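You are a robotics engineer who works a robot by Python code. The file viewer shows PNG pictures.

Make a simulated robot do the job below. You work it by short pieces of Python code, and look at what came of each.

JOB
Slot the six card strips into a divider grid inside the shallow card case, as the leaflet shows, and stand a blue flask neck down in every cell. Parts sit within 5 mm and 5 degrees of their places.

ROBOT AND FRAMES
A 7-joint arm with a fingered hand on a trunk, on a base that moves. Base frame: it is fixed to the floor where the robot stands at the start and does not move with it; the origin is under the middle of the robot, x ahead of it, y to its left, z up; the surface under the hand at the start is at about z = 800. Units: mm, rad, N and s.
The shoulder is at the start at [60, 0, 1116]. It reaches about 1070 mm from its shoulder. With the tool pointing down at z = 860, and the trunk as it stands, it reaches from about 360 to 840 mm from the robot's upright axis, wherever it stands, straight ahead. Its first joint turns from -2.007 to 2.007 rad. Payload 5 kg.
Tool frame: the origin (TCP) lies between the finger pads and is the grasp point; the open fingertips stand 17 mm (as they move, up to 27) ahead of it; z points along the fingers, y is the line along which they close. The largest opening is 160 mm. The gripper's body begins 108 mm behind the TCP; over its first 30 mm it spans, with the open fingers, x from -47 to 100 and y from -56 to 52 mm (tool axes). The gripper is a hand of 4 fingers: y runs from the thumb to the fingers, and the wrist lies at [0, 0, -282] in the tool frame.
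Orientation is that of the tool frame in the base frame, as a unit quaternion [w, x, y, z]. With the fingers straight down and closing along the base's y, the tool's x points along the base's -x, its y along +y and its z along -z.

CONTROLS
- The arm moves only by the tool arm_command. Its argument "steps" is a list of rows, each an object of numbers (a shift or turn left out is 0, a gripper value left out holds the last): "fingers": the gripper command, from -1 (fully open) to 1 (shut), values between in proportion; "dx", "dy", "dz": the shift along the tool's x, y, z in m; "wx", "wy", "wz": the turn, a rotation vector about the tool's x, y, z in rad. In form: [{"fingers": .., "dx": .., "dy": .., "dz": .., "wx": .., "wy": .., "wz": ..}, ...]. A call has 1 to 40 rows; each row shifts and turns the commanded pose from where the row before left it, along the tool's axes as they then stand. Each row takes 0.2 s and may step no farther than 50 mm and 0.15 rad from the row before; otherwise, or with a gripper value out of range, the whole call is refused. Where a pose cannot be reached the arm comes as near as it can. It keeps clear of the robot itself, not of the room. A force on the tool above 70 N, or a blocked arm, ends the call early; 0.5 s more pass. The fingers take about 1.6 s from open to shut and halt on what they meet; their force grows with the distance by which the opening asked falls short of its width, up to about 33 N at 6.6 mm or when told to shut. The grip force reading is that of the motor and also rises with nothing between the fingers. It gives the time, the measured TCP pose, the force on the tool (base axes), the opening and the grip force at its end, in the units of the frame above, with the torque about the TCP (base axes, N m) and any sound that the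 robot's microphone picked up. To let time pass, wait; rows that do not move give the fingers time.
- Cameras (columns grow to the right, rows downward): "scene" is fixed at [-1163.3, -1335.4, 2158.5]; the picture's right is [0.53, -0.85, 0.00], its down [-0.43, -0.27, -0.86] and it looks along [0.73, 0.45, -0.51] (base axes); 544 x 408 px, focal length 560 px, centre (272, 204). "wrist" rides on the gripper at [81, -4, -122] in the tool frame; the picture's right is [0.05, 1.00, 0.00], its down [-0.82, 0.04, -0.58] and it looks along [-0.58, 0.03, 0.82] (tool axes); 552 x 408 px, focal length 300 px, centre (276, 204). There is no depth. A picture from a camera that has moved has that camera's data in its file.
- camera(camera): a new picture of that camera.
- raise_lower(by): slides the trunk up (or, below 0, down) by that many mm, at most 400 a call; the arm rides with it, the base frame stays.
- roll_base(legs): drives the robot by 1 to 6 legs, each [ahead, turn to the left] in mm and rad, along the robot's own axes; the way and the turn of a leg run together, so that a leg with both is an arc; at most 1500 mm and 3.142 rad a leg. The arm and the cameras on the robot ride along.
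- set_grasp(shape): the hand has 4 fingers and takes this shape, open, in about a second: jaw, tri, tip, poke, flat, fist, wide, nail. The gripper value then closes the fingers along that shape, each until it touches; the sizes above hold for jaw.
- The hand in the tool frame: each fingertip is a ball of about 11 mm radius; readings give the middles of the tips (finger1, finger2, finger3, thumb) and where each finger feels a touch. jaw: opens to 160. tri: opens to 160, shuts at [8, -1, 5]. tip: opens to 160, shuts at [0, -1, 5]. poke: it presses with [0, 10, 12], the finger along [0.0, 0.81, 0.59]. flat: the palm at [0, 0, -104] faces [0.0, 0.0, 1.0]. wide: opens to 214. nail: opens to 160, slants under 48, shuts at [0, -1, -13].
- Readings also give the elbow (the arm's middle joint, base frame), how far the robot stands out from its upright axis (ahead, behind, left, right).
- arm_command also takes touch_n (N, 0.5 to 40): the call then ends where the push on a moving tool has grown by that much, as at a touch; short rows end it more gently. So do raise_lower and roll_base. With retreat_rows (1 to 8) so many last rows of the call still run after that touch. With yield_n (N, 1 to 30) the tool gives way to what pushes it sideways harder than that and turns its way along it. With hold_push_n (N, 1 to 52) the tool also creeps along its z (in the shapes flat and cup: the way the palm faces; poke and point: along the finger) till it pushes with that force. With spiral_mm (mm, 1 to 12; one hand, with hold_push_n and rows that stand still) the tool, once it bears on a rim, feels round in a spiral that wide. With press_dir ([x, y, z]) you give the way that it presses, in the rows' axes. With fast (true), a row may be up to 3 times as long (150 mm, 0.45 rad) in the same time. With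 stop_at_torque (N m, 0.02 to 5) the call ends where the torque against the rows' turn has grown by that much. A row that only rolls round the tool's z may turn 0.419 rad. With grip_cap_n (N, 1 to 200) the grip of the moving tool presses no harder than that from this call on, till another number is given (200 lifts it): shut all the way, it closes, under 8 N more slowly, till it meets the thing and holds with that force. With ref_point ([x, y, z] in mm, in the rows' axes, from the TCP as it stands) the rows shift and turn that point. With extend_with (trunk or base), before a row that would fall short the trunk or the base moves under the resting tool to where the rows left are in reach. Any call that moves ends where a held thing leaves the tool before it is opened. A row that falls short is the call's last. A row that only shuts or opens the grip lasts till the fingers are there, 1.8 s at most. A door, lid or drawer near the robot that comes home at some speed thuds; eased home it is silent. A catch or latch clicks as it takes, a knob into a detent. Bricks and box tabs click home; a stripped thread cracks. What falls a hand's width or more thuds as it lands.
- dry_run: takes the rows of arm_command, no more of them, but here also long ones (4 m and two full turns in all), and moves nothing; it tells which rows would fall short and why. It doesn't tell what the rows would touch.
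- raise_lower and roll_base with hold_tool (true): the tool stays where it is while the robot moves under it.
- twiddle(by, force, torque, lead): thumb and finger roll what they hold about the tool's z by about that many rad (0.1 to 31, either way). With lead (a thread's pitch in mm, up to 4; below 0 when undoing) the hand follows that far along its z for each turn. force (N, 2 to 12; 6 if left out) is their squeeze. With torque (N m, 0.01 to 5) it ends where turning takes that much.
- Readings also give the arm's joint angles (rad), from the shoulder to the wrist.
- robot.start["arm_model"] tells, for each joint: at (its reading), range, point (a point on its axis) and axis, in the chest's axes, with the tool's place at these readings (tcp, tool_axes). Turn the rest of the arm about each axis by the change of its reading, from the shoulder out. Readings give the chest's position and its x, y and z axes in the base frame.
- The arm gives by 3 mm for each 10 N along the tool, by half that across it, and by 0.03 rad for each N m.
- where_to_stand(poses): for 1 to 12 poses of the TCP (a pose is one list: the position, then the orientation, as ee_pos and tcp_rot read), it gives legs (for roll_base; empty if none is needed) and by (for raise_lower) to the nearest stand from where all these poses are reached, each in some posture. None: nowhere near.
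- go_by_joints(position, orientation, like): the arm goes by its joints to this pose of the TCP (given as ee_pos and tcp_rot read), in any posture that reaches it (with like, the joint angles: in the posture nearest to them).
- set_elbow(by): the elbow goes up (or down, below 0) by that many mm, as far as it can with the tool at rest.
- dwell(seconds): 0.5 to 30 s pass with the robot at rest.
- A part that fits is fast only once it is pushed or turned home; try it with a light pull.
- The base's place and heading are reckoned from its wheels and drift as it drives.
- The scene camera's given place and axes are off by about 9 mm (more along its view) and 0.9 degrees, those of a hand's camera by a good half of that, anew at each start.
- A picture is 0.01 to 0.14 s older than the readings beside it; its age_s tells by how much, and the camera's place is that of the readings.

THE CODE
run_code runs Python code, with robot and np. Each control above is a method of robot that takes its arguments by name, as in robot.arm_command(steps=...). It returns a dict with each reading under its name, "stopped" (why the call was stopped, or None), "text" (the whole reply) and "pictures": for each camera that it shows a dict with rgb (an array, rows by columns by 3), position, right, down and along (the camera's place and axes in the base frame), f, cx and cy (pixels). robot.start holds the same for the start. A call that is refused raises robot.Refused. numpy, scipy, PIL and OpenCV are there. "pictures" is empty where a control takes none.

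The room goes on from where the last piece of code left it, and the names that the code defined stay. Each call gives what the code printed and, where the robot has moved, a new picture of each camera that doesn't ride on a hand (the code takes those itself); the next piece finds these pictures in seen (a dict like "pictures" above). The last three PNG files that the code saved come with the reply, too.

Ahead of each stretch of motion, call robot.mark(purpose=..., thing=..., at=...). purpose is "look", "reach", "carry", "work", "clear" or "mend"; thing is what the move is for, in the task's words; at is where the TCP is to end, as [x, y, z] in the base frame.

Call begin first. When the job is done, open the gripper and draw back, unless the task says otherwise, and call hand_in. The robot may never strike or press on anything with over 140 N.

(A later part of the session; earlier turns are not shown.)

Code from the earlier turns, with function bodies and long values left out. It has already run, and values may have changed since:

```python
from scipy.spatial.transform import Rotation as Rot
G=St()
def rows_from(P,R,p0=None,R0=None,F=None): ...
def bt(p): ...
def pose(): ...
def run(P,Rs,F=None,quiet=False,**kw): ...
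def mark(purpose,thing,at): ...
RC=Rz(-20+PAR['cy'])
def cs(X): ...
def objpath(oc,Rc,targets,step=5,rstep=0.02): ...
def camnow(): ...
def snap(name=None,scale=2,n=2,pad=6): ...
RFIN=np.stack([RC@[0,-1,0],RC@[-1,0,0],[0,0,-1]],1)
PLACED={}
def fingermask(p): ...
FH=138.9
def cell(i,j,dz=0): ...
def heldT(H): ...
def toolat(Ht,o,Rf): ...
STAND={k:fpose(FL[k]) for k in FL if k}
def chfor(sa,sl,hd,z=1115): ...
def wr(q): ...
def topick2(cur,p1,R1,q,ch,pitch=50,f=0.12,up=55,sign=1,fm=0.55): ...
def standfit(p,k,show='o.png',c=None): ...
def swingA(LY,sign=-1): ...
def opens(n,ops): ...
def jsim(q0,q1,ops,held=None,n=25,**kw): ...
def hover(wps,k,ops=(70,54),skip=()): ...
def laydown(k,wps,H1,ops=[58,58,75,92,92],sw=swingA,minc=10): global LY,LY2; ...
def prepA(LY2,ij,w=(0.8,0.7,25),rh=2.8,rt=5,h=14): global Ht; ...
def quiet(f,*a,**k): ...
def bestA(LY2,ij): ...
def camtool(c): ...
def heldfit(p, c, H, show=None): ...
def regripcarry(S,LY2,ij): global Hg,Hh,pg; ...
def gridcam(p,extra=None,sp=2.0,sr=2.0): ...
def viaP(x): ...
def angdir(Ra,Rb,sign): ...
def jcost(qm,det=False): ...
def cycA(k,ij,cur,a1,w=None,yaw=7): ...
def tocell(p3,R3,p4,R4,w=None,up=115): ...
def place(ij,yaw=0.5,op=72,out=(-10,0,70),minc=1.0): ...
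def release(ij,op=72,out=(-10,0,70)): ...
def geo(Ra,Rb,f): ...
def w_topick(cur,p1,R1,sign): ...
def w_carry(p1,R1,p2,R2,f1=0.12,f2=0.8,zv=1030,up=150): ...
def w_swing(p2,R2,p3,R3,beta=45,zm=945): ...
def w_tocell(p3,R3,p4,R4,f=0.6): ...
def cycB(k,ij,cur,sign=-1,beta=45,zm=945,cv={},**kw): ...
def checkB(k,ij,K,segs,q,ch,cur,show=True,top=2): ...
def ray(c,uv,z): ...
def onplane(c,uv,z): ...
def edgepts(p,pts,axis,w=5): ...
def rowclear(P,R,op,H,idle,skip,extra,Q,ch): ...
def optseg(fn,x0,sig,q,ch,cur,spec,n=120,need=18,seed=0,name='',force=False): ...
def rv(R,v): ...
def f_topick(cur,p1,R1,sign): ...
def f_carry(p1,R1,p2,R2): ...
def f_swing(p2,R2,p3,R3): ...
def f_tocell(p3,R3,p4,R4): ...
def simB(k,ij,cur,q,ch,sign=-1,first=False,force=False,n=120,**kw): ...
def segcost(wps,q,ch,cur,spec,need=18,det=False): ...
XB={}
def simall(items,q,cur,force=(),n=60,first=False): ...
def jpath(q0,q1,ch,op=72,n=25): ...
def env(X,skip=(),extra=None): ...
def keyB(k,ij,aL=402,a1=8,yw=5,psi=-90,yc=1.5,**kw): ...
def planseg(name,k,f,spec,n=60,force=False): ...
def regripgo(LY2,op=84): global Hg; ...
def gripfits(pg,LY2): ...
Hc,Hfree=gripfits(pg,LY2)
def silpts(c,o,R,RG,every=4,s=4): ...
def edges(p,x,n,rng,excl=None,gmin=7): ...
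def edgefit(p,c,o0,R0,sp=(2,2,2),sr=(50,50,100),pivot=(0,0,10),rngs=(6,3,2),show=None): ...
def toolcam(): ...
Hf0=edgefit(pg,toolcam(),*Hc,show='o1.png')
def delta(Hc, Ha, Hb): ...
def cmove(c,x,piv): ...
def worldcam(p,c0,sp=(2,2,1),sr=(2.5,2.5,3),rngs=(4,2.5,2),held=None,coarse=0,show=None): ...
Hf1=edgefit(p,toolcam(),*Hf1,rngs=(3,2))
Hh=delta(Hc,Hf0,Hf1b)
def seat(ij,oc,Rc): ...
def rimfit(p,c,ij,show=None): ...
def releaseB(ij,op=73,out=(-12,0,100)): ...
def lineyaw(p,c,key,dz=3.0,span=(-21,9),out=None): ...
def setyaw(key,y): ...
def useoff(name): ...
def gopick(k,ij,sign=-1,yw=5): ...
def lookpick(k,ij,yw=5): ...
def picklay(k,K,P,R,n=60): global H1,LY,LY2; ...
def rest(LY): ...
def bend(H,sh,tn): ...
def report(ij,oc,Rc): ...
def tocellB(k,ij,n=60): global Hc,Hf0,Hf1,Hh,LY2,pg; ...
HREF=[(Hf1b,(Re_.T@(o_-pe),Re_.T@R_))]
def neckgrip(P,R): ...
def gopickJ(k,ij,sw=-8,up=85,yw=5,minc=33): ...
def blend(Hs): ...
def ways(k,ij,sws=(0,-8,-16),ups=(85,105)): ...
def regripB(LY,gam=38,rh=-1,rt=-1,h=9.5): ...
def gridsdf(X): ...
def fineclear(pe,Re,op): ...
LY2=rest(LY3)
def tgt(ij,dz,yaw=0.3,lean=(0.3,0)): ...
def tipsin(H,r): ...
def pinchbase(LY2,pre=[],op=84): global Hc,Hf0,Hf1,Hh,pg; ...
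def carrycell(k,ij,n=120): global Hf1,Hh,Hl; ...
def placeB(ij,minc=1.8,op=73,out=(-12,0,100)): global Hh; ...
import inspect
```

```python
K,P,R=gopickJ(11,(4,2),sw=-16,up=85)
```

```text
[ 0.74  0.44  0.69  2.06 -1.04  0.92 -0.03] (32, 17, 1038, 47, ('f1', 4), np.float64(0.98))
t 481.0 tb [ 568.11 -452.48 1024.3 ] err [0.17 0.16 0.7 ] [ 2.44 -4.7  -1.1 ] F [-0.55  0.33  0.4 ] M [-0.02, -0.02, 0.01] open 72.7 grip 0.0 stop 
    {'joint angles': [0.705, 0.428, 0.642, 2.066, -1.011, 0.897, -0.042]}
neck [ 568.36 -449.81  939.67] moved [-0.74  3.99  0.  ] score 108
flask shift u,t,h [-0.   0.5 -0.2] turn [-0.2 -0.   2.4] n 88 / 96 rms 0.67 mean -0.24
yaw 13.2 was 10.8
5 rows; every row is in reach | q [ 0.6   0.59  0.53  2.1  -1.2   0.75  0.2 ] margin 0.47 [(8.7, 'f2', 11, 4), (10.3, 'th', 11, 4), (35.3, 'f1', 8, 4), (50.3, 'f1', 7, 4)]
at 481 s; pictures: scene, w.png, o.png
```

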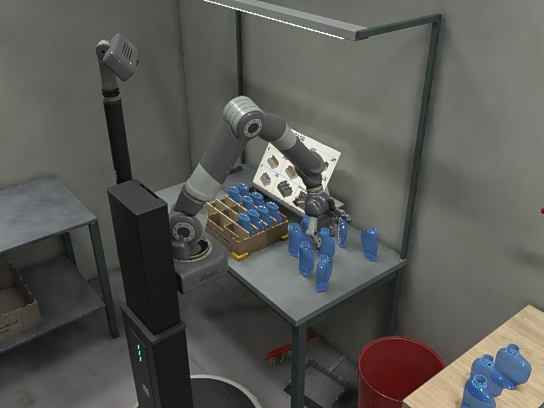

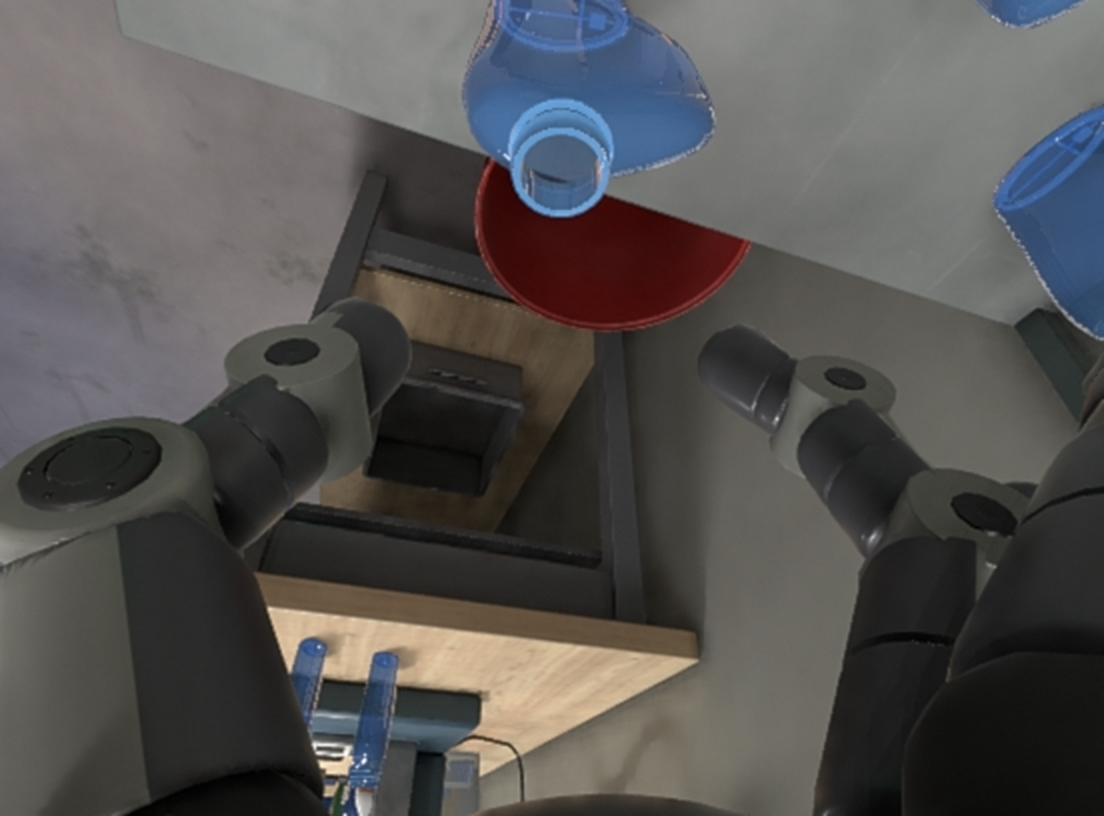

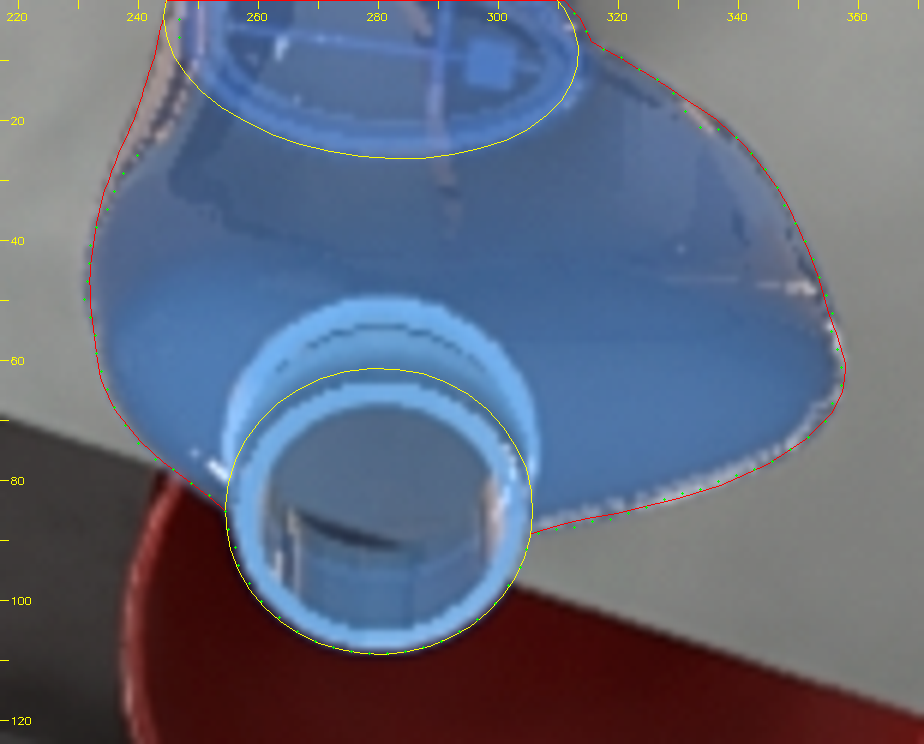

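```python
picklay(11,K,P,R,n=150)
```

```text
neck grip 30.1 14.0 None [None, [-0.9, 16.1, 4.5], None, [0.1, -15.3, 2.9]] [-1.22 -0.44 -0.5 ]
carry   19 rows pen 0.0 [ 1.42  1.51  0.59  1.29 -0.62  1.9  -1.56] sw -39 m 0.35 q2 0.49 q6 0.77 dq 0.25 tight -0.0 / -1.0 ('flask', 'table') 0
every row is in reach
down [ 401.49 -552.77  821.8 ] [-0.16  0.15 -0.5 ]
flask shift u,t,h [ 0.2  0.4 -1. ] turn [-1.1  0.   0.4] n 151 / 218 rms 0.65 mean 0.02
lying [ 402.71 -413.66  816.36] [ 0.   -1.    0.02]
swing   26 rows pen 0.0 [ 0.37  1.03  0.75  2.34 -2.07  1.84 -2.02] sw -39 m 0.22 q2 1.01 q6 1.84 dq 0.09 tight 13.8 / 12.8 ('f2', 'table') 0
every row is in reach
flask shift u,t,h [-1.7  0.6  2.4] turn [-0.6 -0.3 -0. ] n 158 / 158 rms 0.5 mean -0.01
[ 401.43 -416.11  816.45] [ 0.99 -0.01 -0.11] [-0.   -1.    0.03]
at 498 s; pictures: scene, o1.png, w.png, o.png
```

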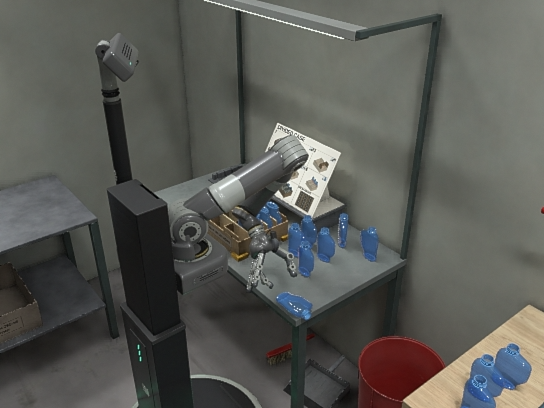

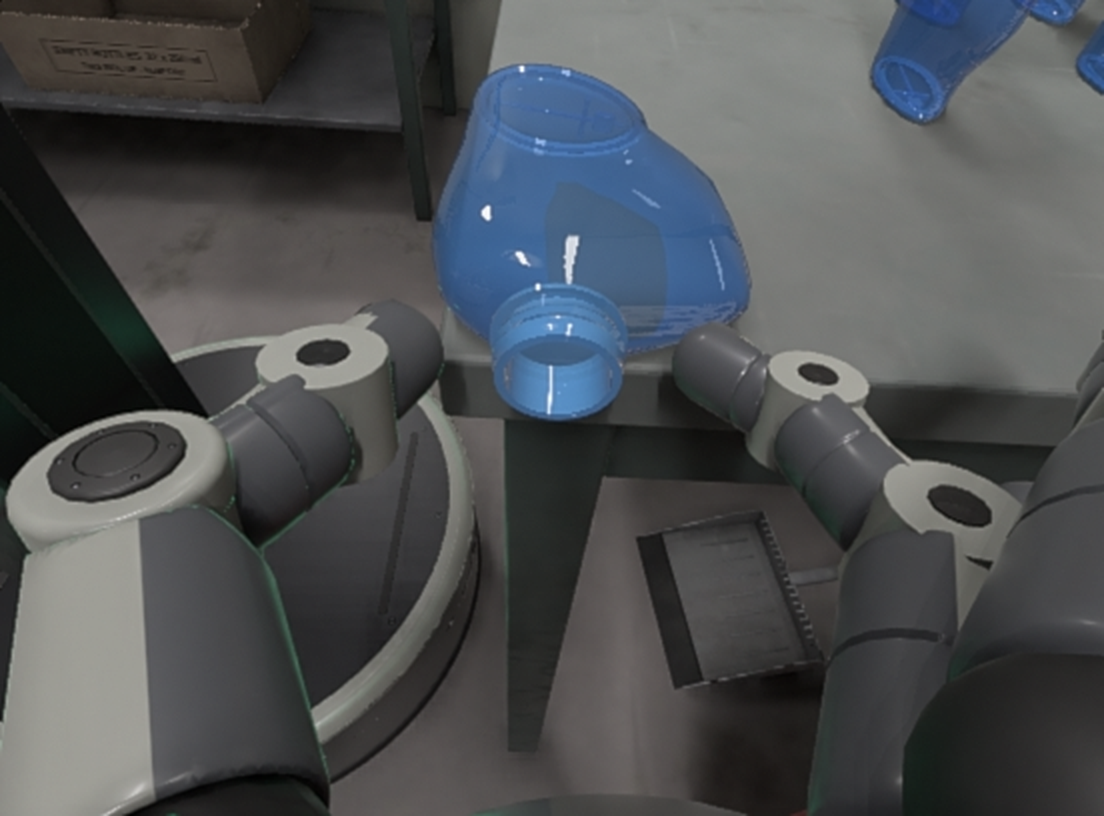

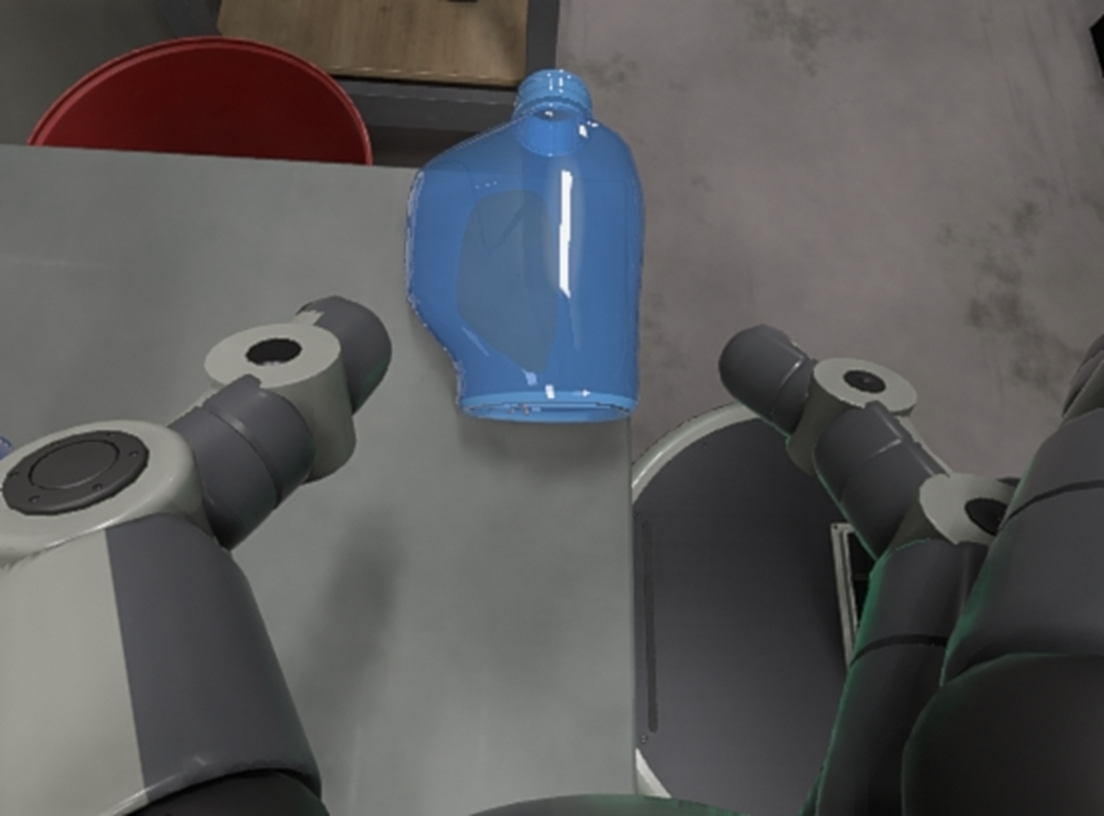

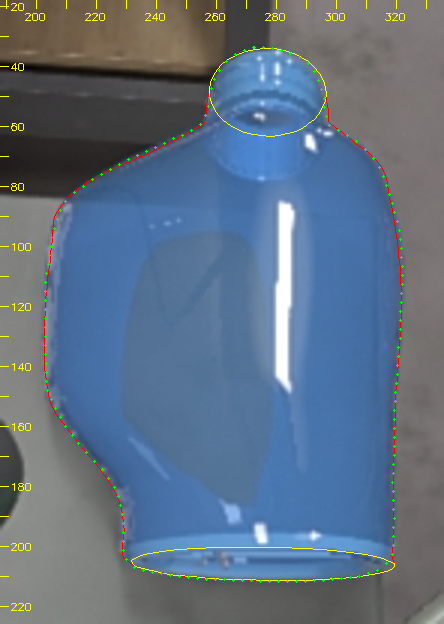

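```python
LY2=rest(LY2); pinchbase(LY2)
```

```text
4 rows; every row is in reach | q [ 0.35  1.21  0.62  2.26 -2.2   1.8  -1.93] margin 0.23 [(6.5, 'th', 'table', 3), (7.6, 'th', 'ly', 3), (9.1, 'f2', 'ly', 3), (16.8, 'f2', 'table', 3)]
touch None [-0.1   0.28  0.8 ] [0.67 0.08 0.61]
61.0 12.7 [None, [1.4, 32.1, 3.9], None, [-1.6, -34.6, 8.0]] [-1.05  0.26  0.2 ]
flask shift u,t,h [ 1.5 -0.  -1. ] turn [-0.  -1.8 -2.7] n 153 / 153 rms 0.81 mean -0.17
edge shift u,t,h [-0.1 -1.   0.5] turn [-0.3 -0.2  1.4] n 114 rms 0.54 mean 0.0
tips [[42.3, 8.4, 8.9], [-41.4, -5.4, 11.9]]
lifted 60.6 12.1 [None, [0.9, 32.1, 4.4], None, [-0.4, -33.4, 8.3]] None
edge shift u,t,h [-0.3 -0.4  0.3] turn [ 1.  -0.1 -0.1] n 115 rms 0.5 mean -0.01
tips [[41.4, 9.2, 7.8], [-41.1, -5.0, 11.8]]
at 502 s; pictures: scene, w.png, o.png
```

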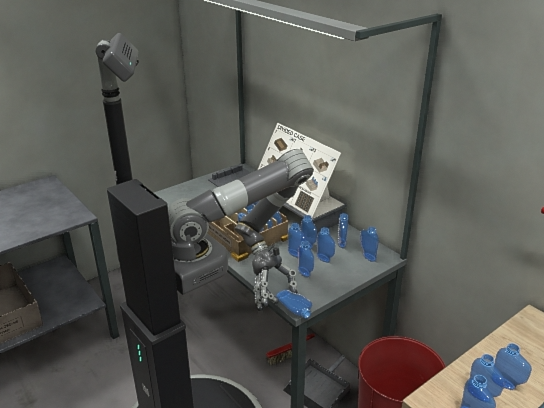

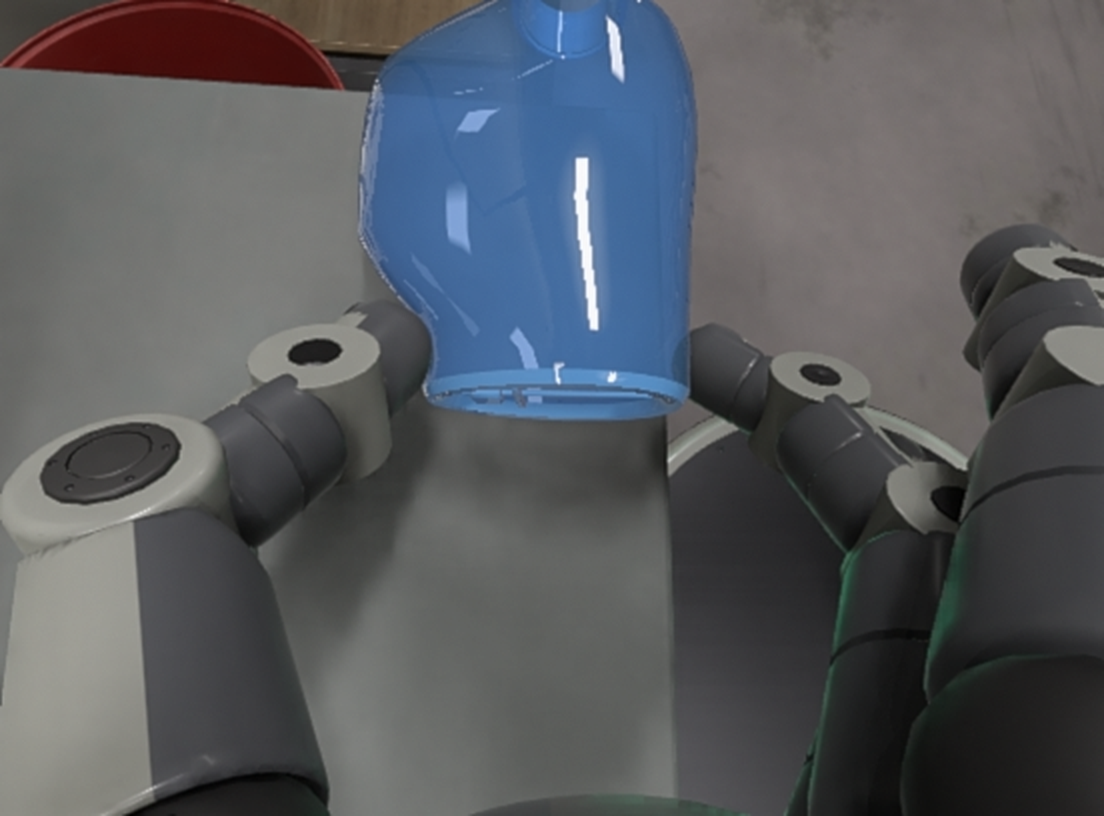

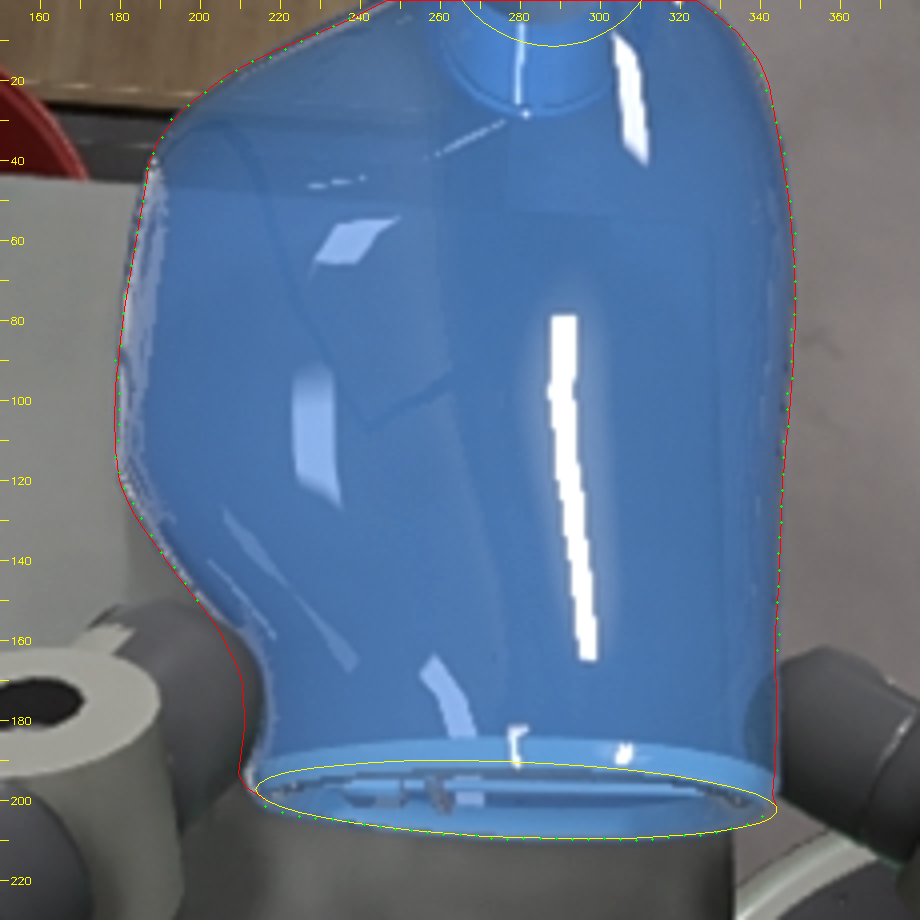

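```python
carrycell(11,(4,2))
```

```text
roll of earlier grips against this fit [-1.8 -1.1 -3.  -2.8]
tocell  22 rows pen 0.0 [ 0.17  0.61  1.34  2.38 -1.91  1.43  0.34] sw -34 m 0.16 q2 0.57 q6 1.41 dq 0.2 tight 4.2 / 3.2 ('flask', 'table') 0
every row is in reach
60.2 11.9 [None, [0.8, 31.8, 4.1], None, [-1.2, -33.8, 7.7]]
edge shift u,t,h [-0.1 -0.4 -0.3] turn [-0.8  0.1 -1.4] n 110 rms 0.67 mean 0.02
cam [ 2.8  0.7 -0.2] [ 3.9  4.1 -0.8] {'g1': (1, 0.4), 'g2': (16, 0.1), 'Lt1': (2, 0.0), 'Lt2': (3, 0.1), 'Lt3': (3, 0.1), 'Lwt2': (1, -1.2), 'Rt1': (2, 0.5)} {'c00': (13, -0.0, 0.9), 'c01': (27, -0.5, 0.7), 'c02': (30, -0.2, 0.7), 'c12': (31, -0.5, 0.6), 'c11': (37, -0.5, 0.6), 'c22': (32, -0.4, 0.5), 'c32': (35, -0.3, 0.4)}
tool by picture - est [ 2.6  0.8 -0.9]
base [  2.7  -0.  117.5] neck [ -1.1   0.8 117.6] turn [-1.6 -0.4 -1.1]
at 507 s; pictures: scene, w.png, o1.png, o.png
```

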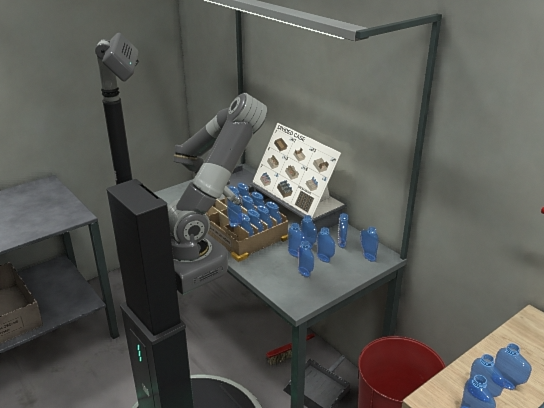

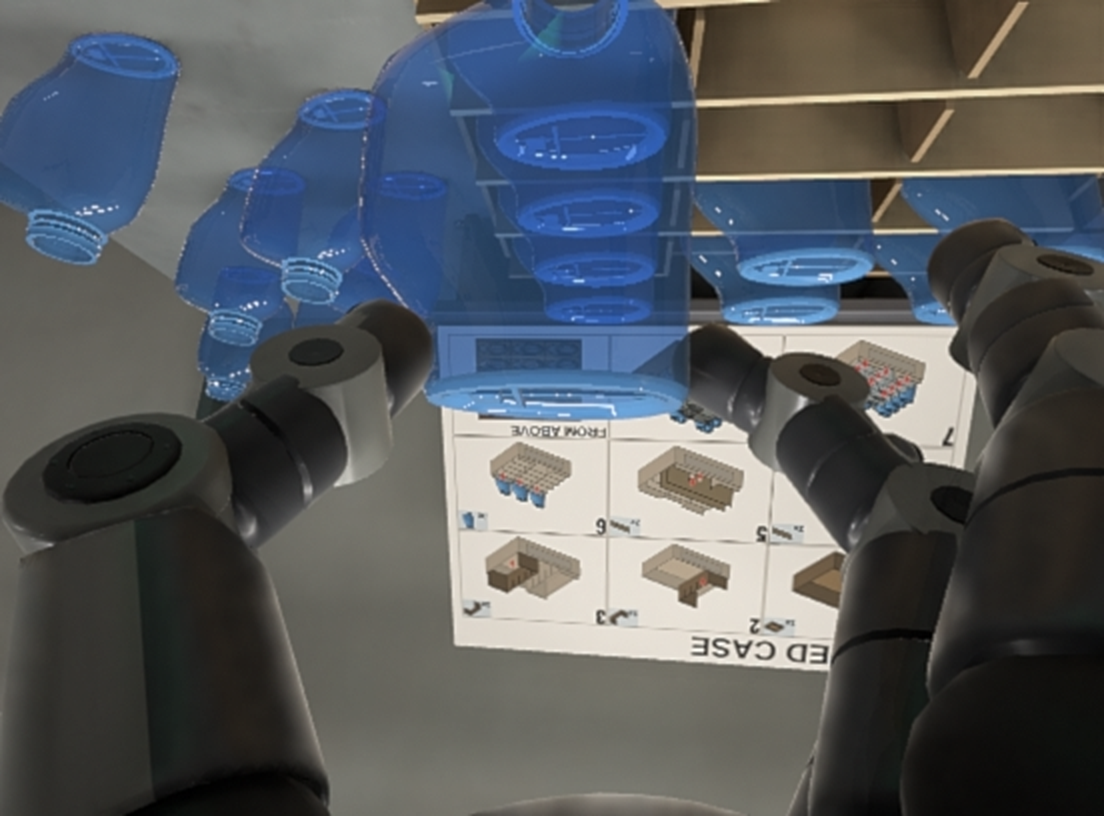

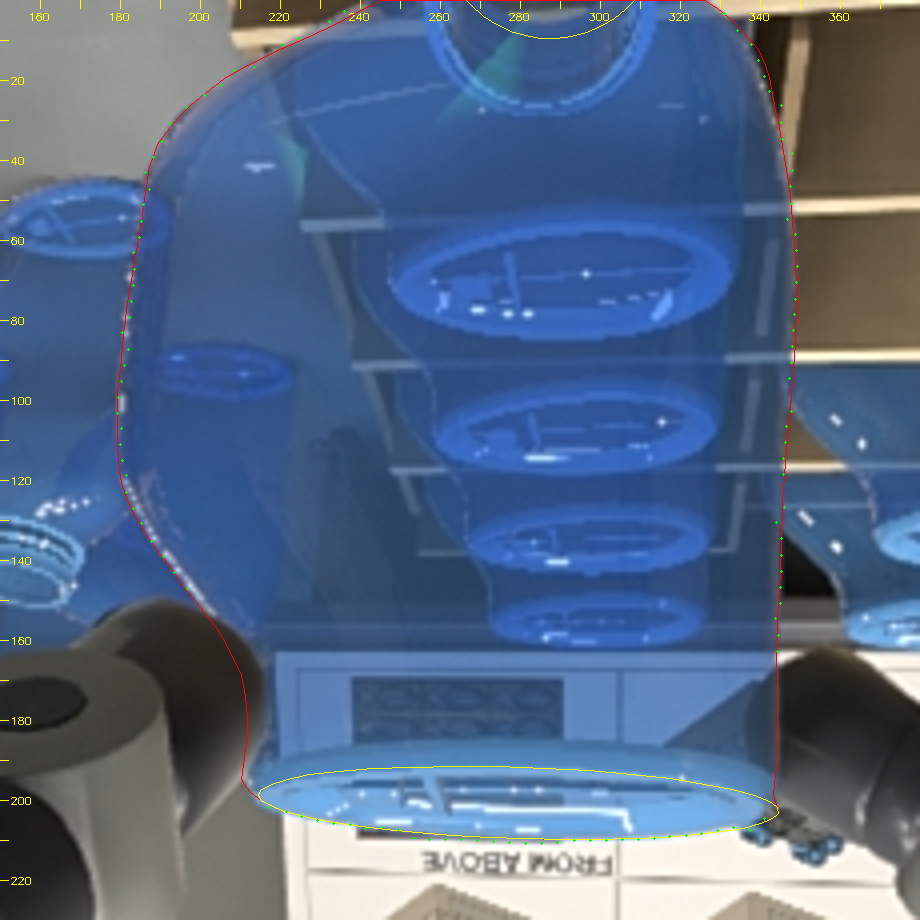

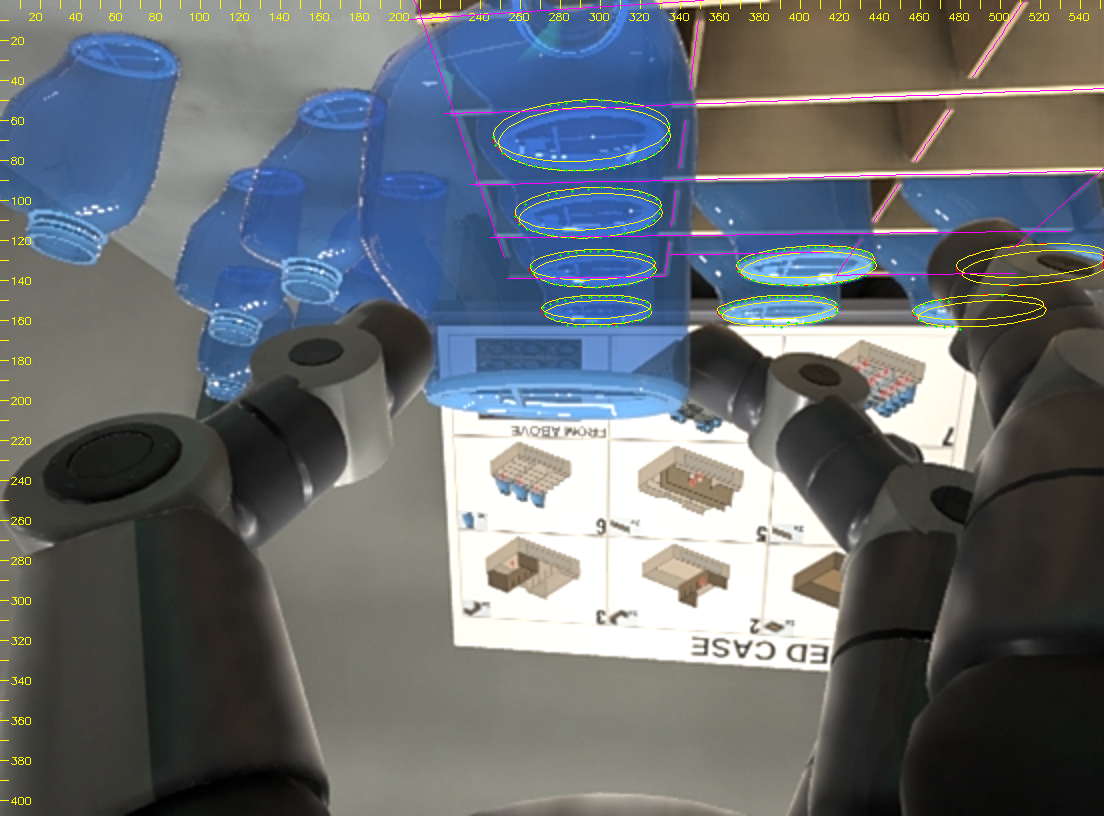

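```python
placeB((4,2))
```

```text
neck by references - by own grip [[2.1, 0.7, -0.3], [2.4, 0.5, -0.3], [1.9, 0.5, -0.2], [1.5, 0.3, -0.2]]
roll of earlier grips against this fit [-0.4  0.3 -1.6 -1.4]
every row is in reach [(15.9, 'f2', 'grid'), (20.5, 'f1', 'grid'), (21.0, 'th', 'grid'), (24.1, 'f2', 'c32')]
force [-0.79 -0.18  0.2 ]
cam [-2.  -1.   0.8] [0.  2.2 3.3] {'g2': (5, 0.0), 'g3': (9, 0.1), 'Rt0': (4, -0.1), 'Rt1': (1, 0.1), 'Rwt2': (2, -0.4), 'cF': (12, -0.1)} {'c01': (8, 0.3, 0.9), 'c02': (31, 0.1, 0.8), 'c12': (36, 0.0, 1.0), 'c22': (41, 0.5, 0.9), 'c32': (39, 0.6, 1.0)}
base [-2.5 -1.4  7.1] neck [-2.4 -0.9  7.1] turn [ 0.  -0.2 -0.5]
t 510.2 tb [451.28 -42.61 936.4 ] err [-0.44 -0.06  3.84] [-2.61 -1.46 -3.56] F [0.27 0.42 1.  ] M [0.0, -0.01, -0.01] open 60.2 grip 11.9 stop stopped in row 4: the force on the tool changed by as much as was asked; the commanded pos
    {'touch': [None, [0.3, 31.4, 4.4], None, [-1.8, -34.8, 8.0]], 'joint angles': [-0.098, 0.885, 1.004, 2.382, -2.286, 1.531, 0.592]}
touch at -0.7 [0.27 0.42 1.  ] [None, [0.3, 31.4, 4.4], None, [-1.8, -34.8, 8.0]]
open 72.5 None
t 513.2 tb [ 439.02  -42.86 1037.  ] err [-0.27 -0.33  0.6 ] [ 1.4  -1.74  2.65] F [ 0.67 -0.08 -0.1 ] M [0.01, -0.01, -0.02] open 72.6 grip 0.0 stop 
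    {'joint angles': [0.096, 0.668, 1.306, 2.41, -2.004, 1.503, 0.41]}
cam [-0.3 -0.1  0.7] [ 0.7  0.9 -0.3] {'g0': (1, 0.2), 'g1': (2, 0.1), 'g2': (17, 0.0), 'g3': (16, 0.0), 'Lt1': (2, 0.0), 'Lt2': (2, 0.1), 'Lt3': (3, -0.0), 'Lt4': (1, -0.0), 'Rt0': (2, -0.0), 'Rt1': (3, -0.1), 'Rt2': (2, -0.1), 'Rt3': (2, -0.1), 'Rt4': (2, -0.1), 'cR': (8, 0.2)} {'c01': (8, -0.8, 0.8), 'c02': (27, -0.0, 1.1), 'c12': (33, -0.4, 1.1), 'c11': (33, -0.5, 1.1), 'c22': (39, -0.4, 0.9), 'c32': (47, -0.3, 0.7)}
cell (4, 2) off x,y,yaw [ 0.7 -0.   1.2] n 78 rms 0.56
yaw by mould line (-1.2, 24)
at 513 s; pictures: scene, o1.png, w.png, o.png
```

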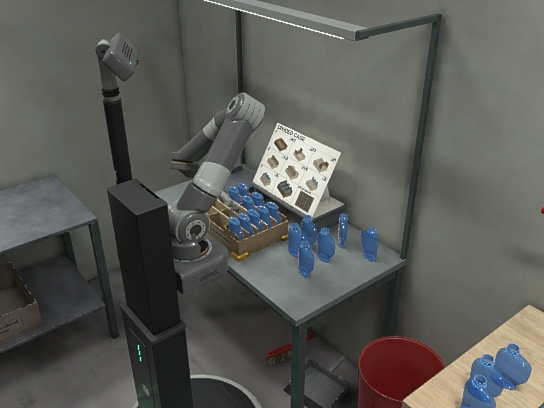

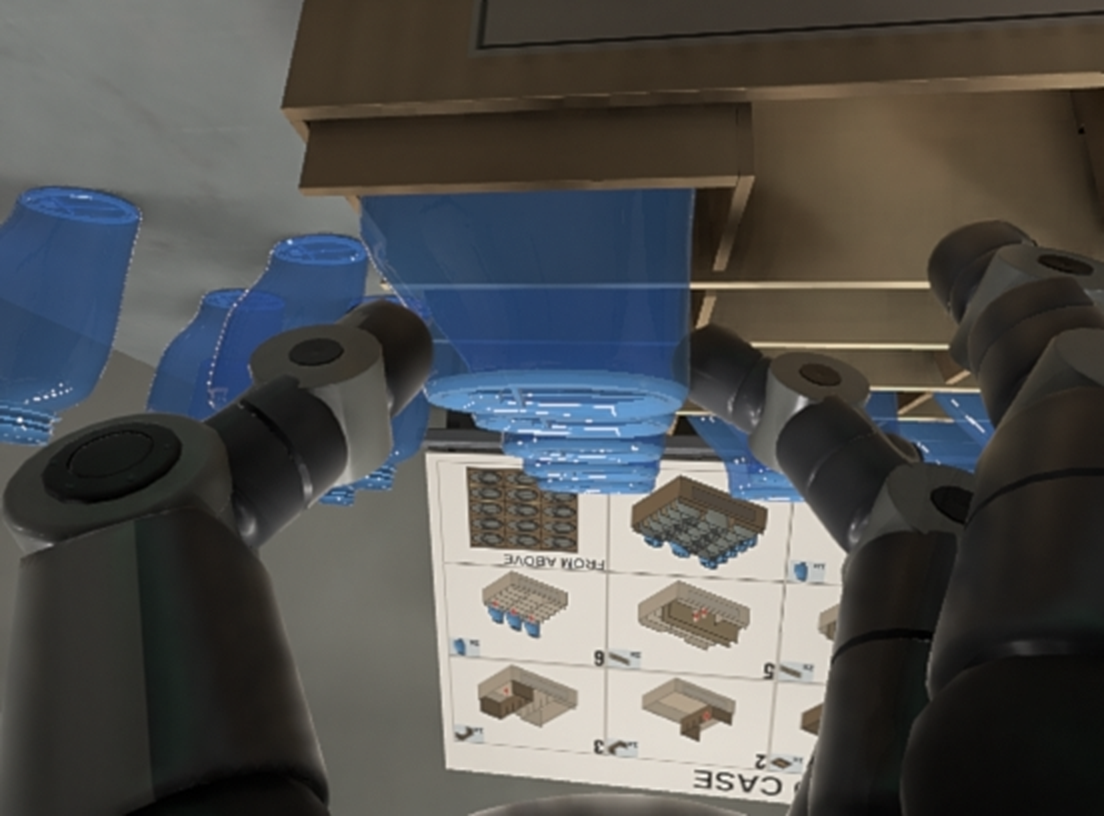

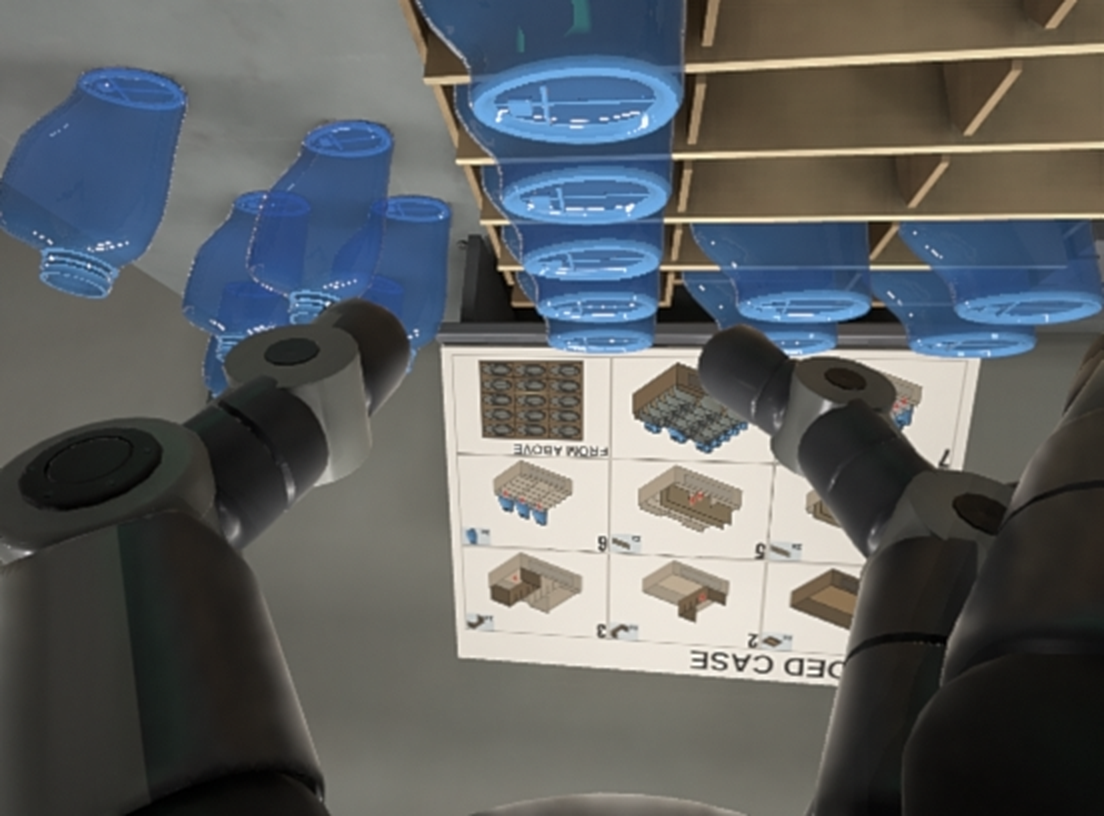

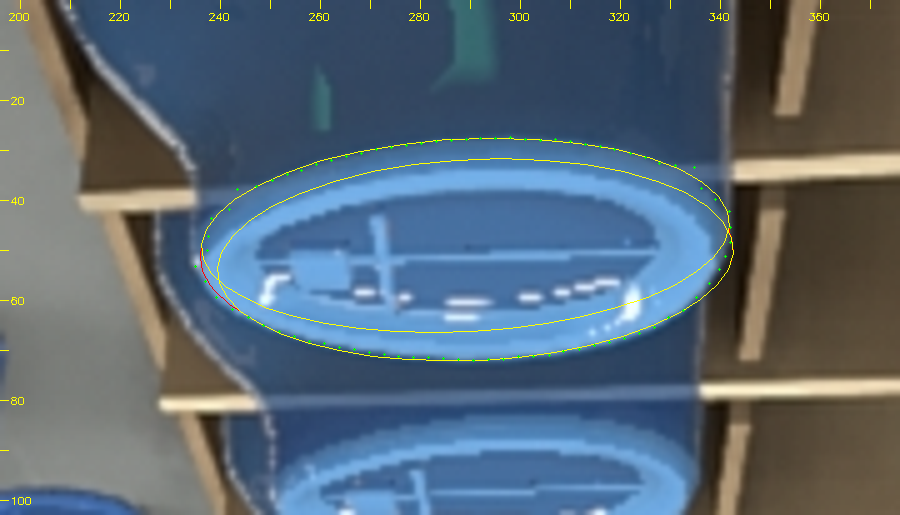

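```python
ways(7,(2,1))
```

```text
swivel -37
[(50.1, 'th', 4, 0), (77.1, 'cam', 8, 0), (85.4, 'th', 8, 0)]
85 0 [ 0.07  0.57 -0.    1.71 -0.37  1.35  1.21] (76, 40, 1037, 24, ('f1', 4), np.float64(1.63))
85 -8 [ 0.26  0.59  0.25  1.71 -0.52  1.36  1.32] (55, 31, 1037, 38, ('f1', 4), np.float64(1.49))
85 -16 [ 0.43  0.62  0.49  1.71 -0.66  1.38  1.42] (37, 23, 1037, 52, ('f2', 7), np.float64(1.34))
105 0 [ 0.07  0.54 -0.    1.69 -0.39  1.4   1.19] (76, 45, 1044, 32, ('f1', 'c22'), np.float64(1.61))
105 -8 [ 0.27  0.56  0.26  1.69 -0.53  1.41  1.3 ] (55, 36, 1044, 47, ('f1', 'c22'), np.float64(1.47))
105 -16 [ 0.44  0.6   0.5   1.69 -0.67  1.43  1.4 ] (38, 27, 1044, 62, ('f1', 'c22'), np.float64(1.33))
at 513 s; pictures: none, as the robot has not moved
```

```python
K,P,R=gopickJ(7,(2,1),sw=-16,up=85)
```

```text
[ 0.43  0.62  0.49  1.71 -0.66  1.38  1.42] (37, 23, 1037, 52, ('f2', 7), np.float64(1.34))
t 516.1 tb [ 578.88 -339.83 1024.4 ] err [-0.09 -0.55  0.8 ] [1.53 4.4  0.34] F [-0.65 -0.56  0.6 ] M [-0.02, 0.02, 0.0] open 72.9 grip 0.0 stop 
    {'joint angles': [0.454, 0.634, 0.517, 1.7, -0.688, 1.4, 1.429]}
neck [ 574.79 -338.45  939.67] moved [-2.68  1.51  0.  ] score 80
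flask shift u,t,h [-0.2 -0.   0. ] turn [-0.3  0.1  1.5] n 85 / 191 rms 0.68 mean -0.03
yaw -98.2 was -99.67532472722992
5 rows; every row is in reach | q [ 0.43  0.77  0.48  1.74 -0.7   1.2   1.53] margin 0.83 [(8.7, 'f2', 7, 4), (10.3, 'th', 7, 4), (50.5, 'th', 4, 4), (50.7, 'f1', 7, 4)]
at 516 s; pictures: scene, w.png, o.png
```

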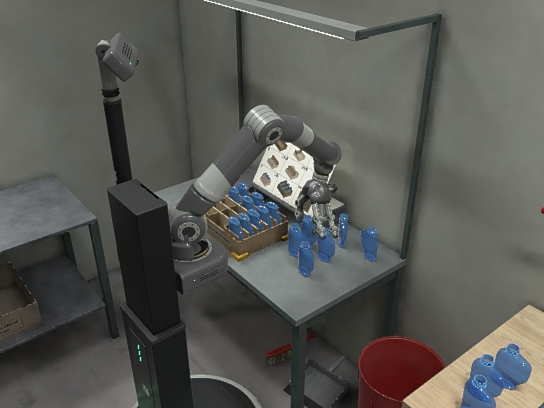

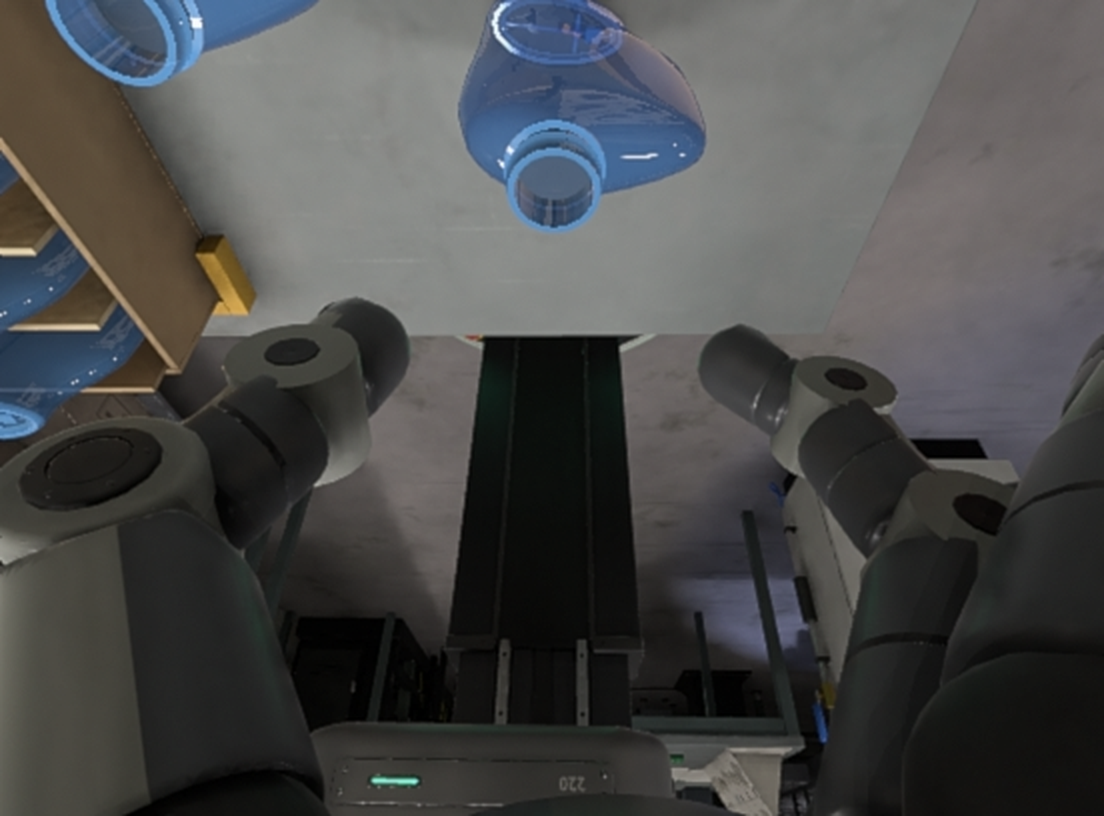

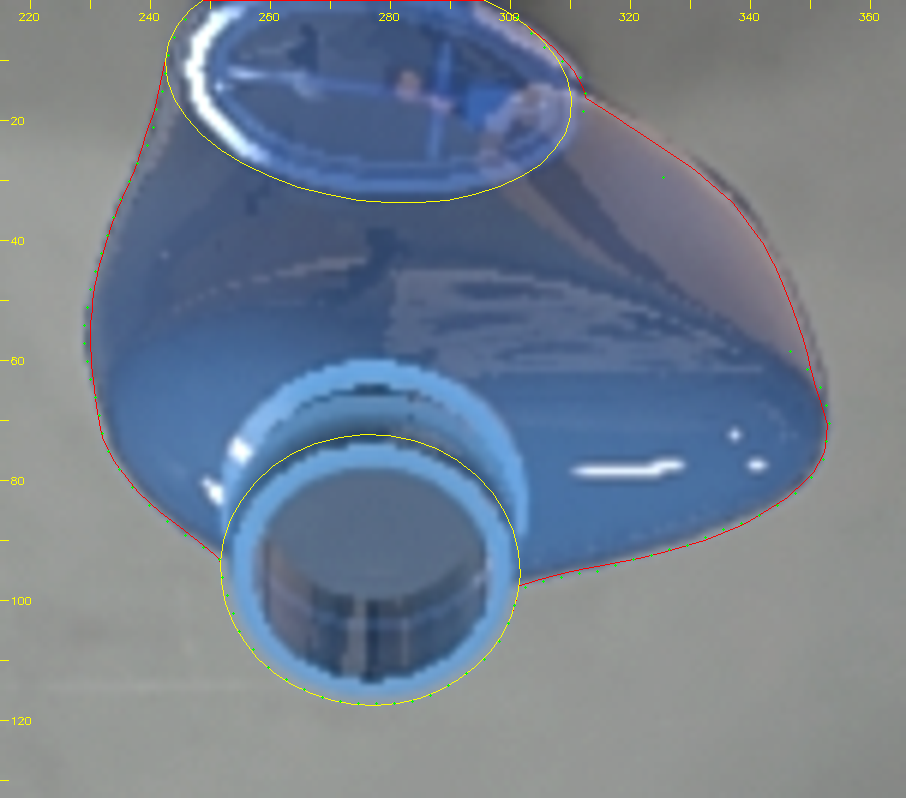

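```python
picklay(7,K,P,R,n=150)
```

```text
neck grip 27.5 13.5 None [None, [0.8, 16.5, 8.9], None, [0.5, -16.2, 4.2]] [ 1.09 -0.35  0.  ]
carry   20 rows pen 0.0 [ 1.53  1.61  0.79  1.29 -0.83  1.93 -1.43] sw -53 m 0.12 q2 0.53 q6 1.1 dq 0.19 tight -0.0 / -1.0 ('flask', 'table') 0
every row is in reach
down [ 400.77 -555.17  821.4 ] [-0.44  0.05  0.2 ]
flask shift u,t,h [-1.5  0.6 -2. ] turn [-1.1  1.3  0.7] n 153 / 190 rms 0.71 mean 0.05
lying [ 399.34 -414.    816.93] [ 0.02 -1.    0.02]
swing   26 rows pen 0.0 [ 0.42  1.07  0.79  2.37 -2.15  1.91 -2.04] sw -43 m 0.2 q2 1.06 q6 1.91 dq 0.09 tight 14.4 / 13.4 ('f2', 'table') 0
every row is in reach
flask shift u,t,h [-2.2  0.2  2.7] turn [-0.5 -0.5 -0.5] n 157 / 157 rms 0.52 mean -0.03
[ 397.74 -416.7   816.75] [ 0.99  0.01 -0.11] [ 0.02 -1.    0.03]
at 533 s; pictures: scene, o1.png, w.png, o.png
```

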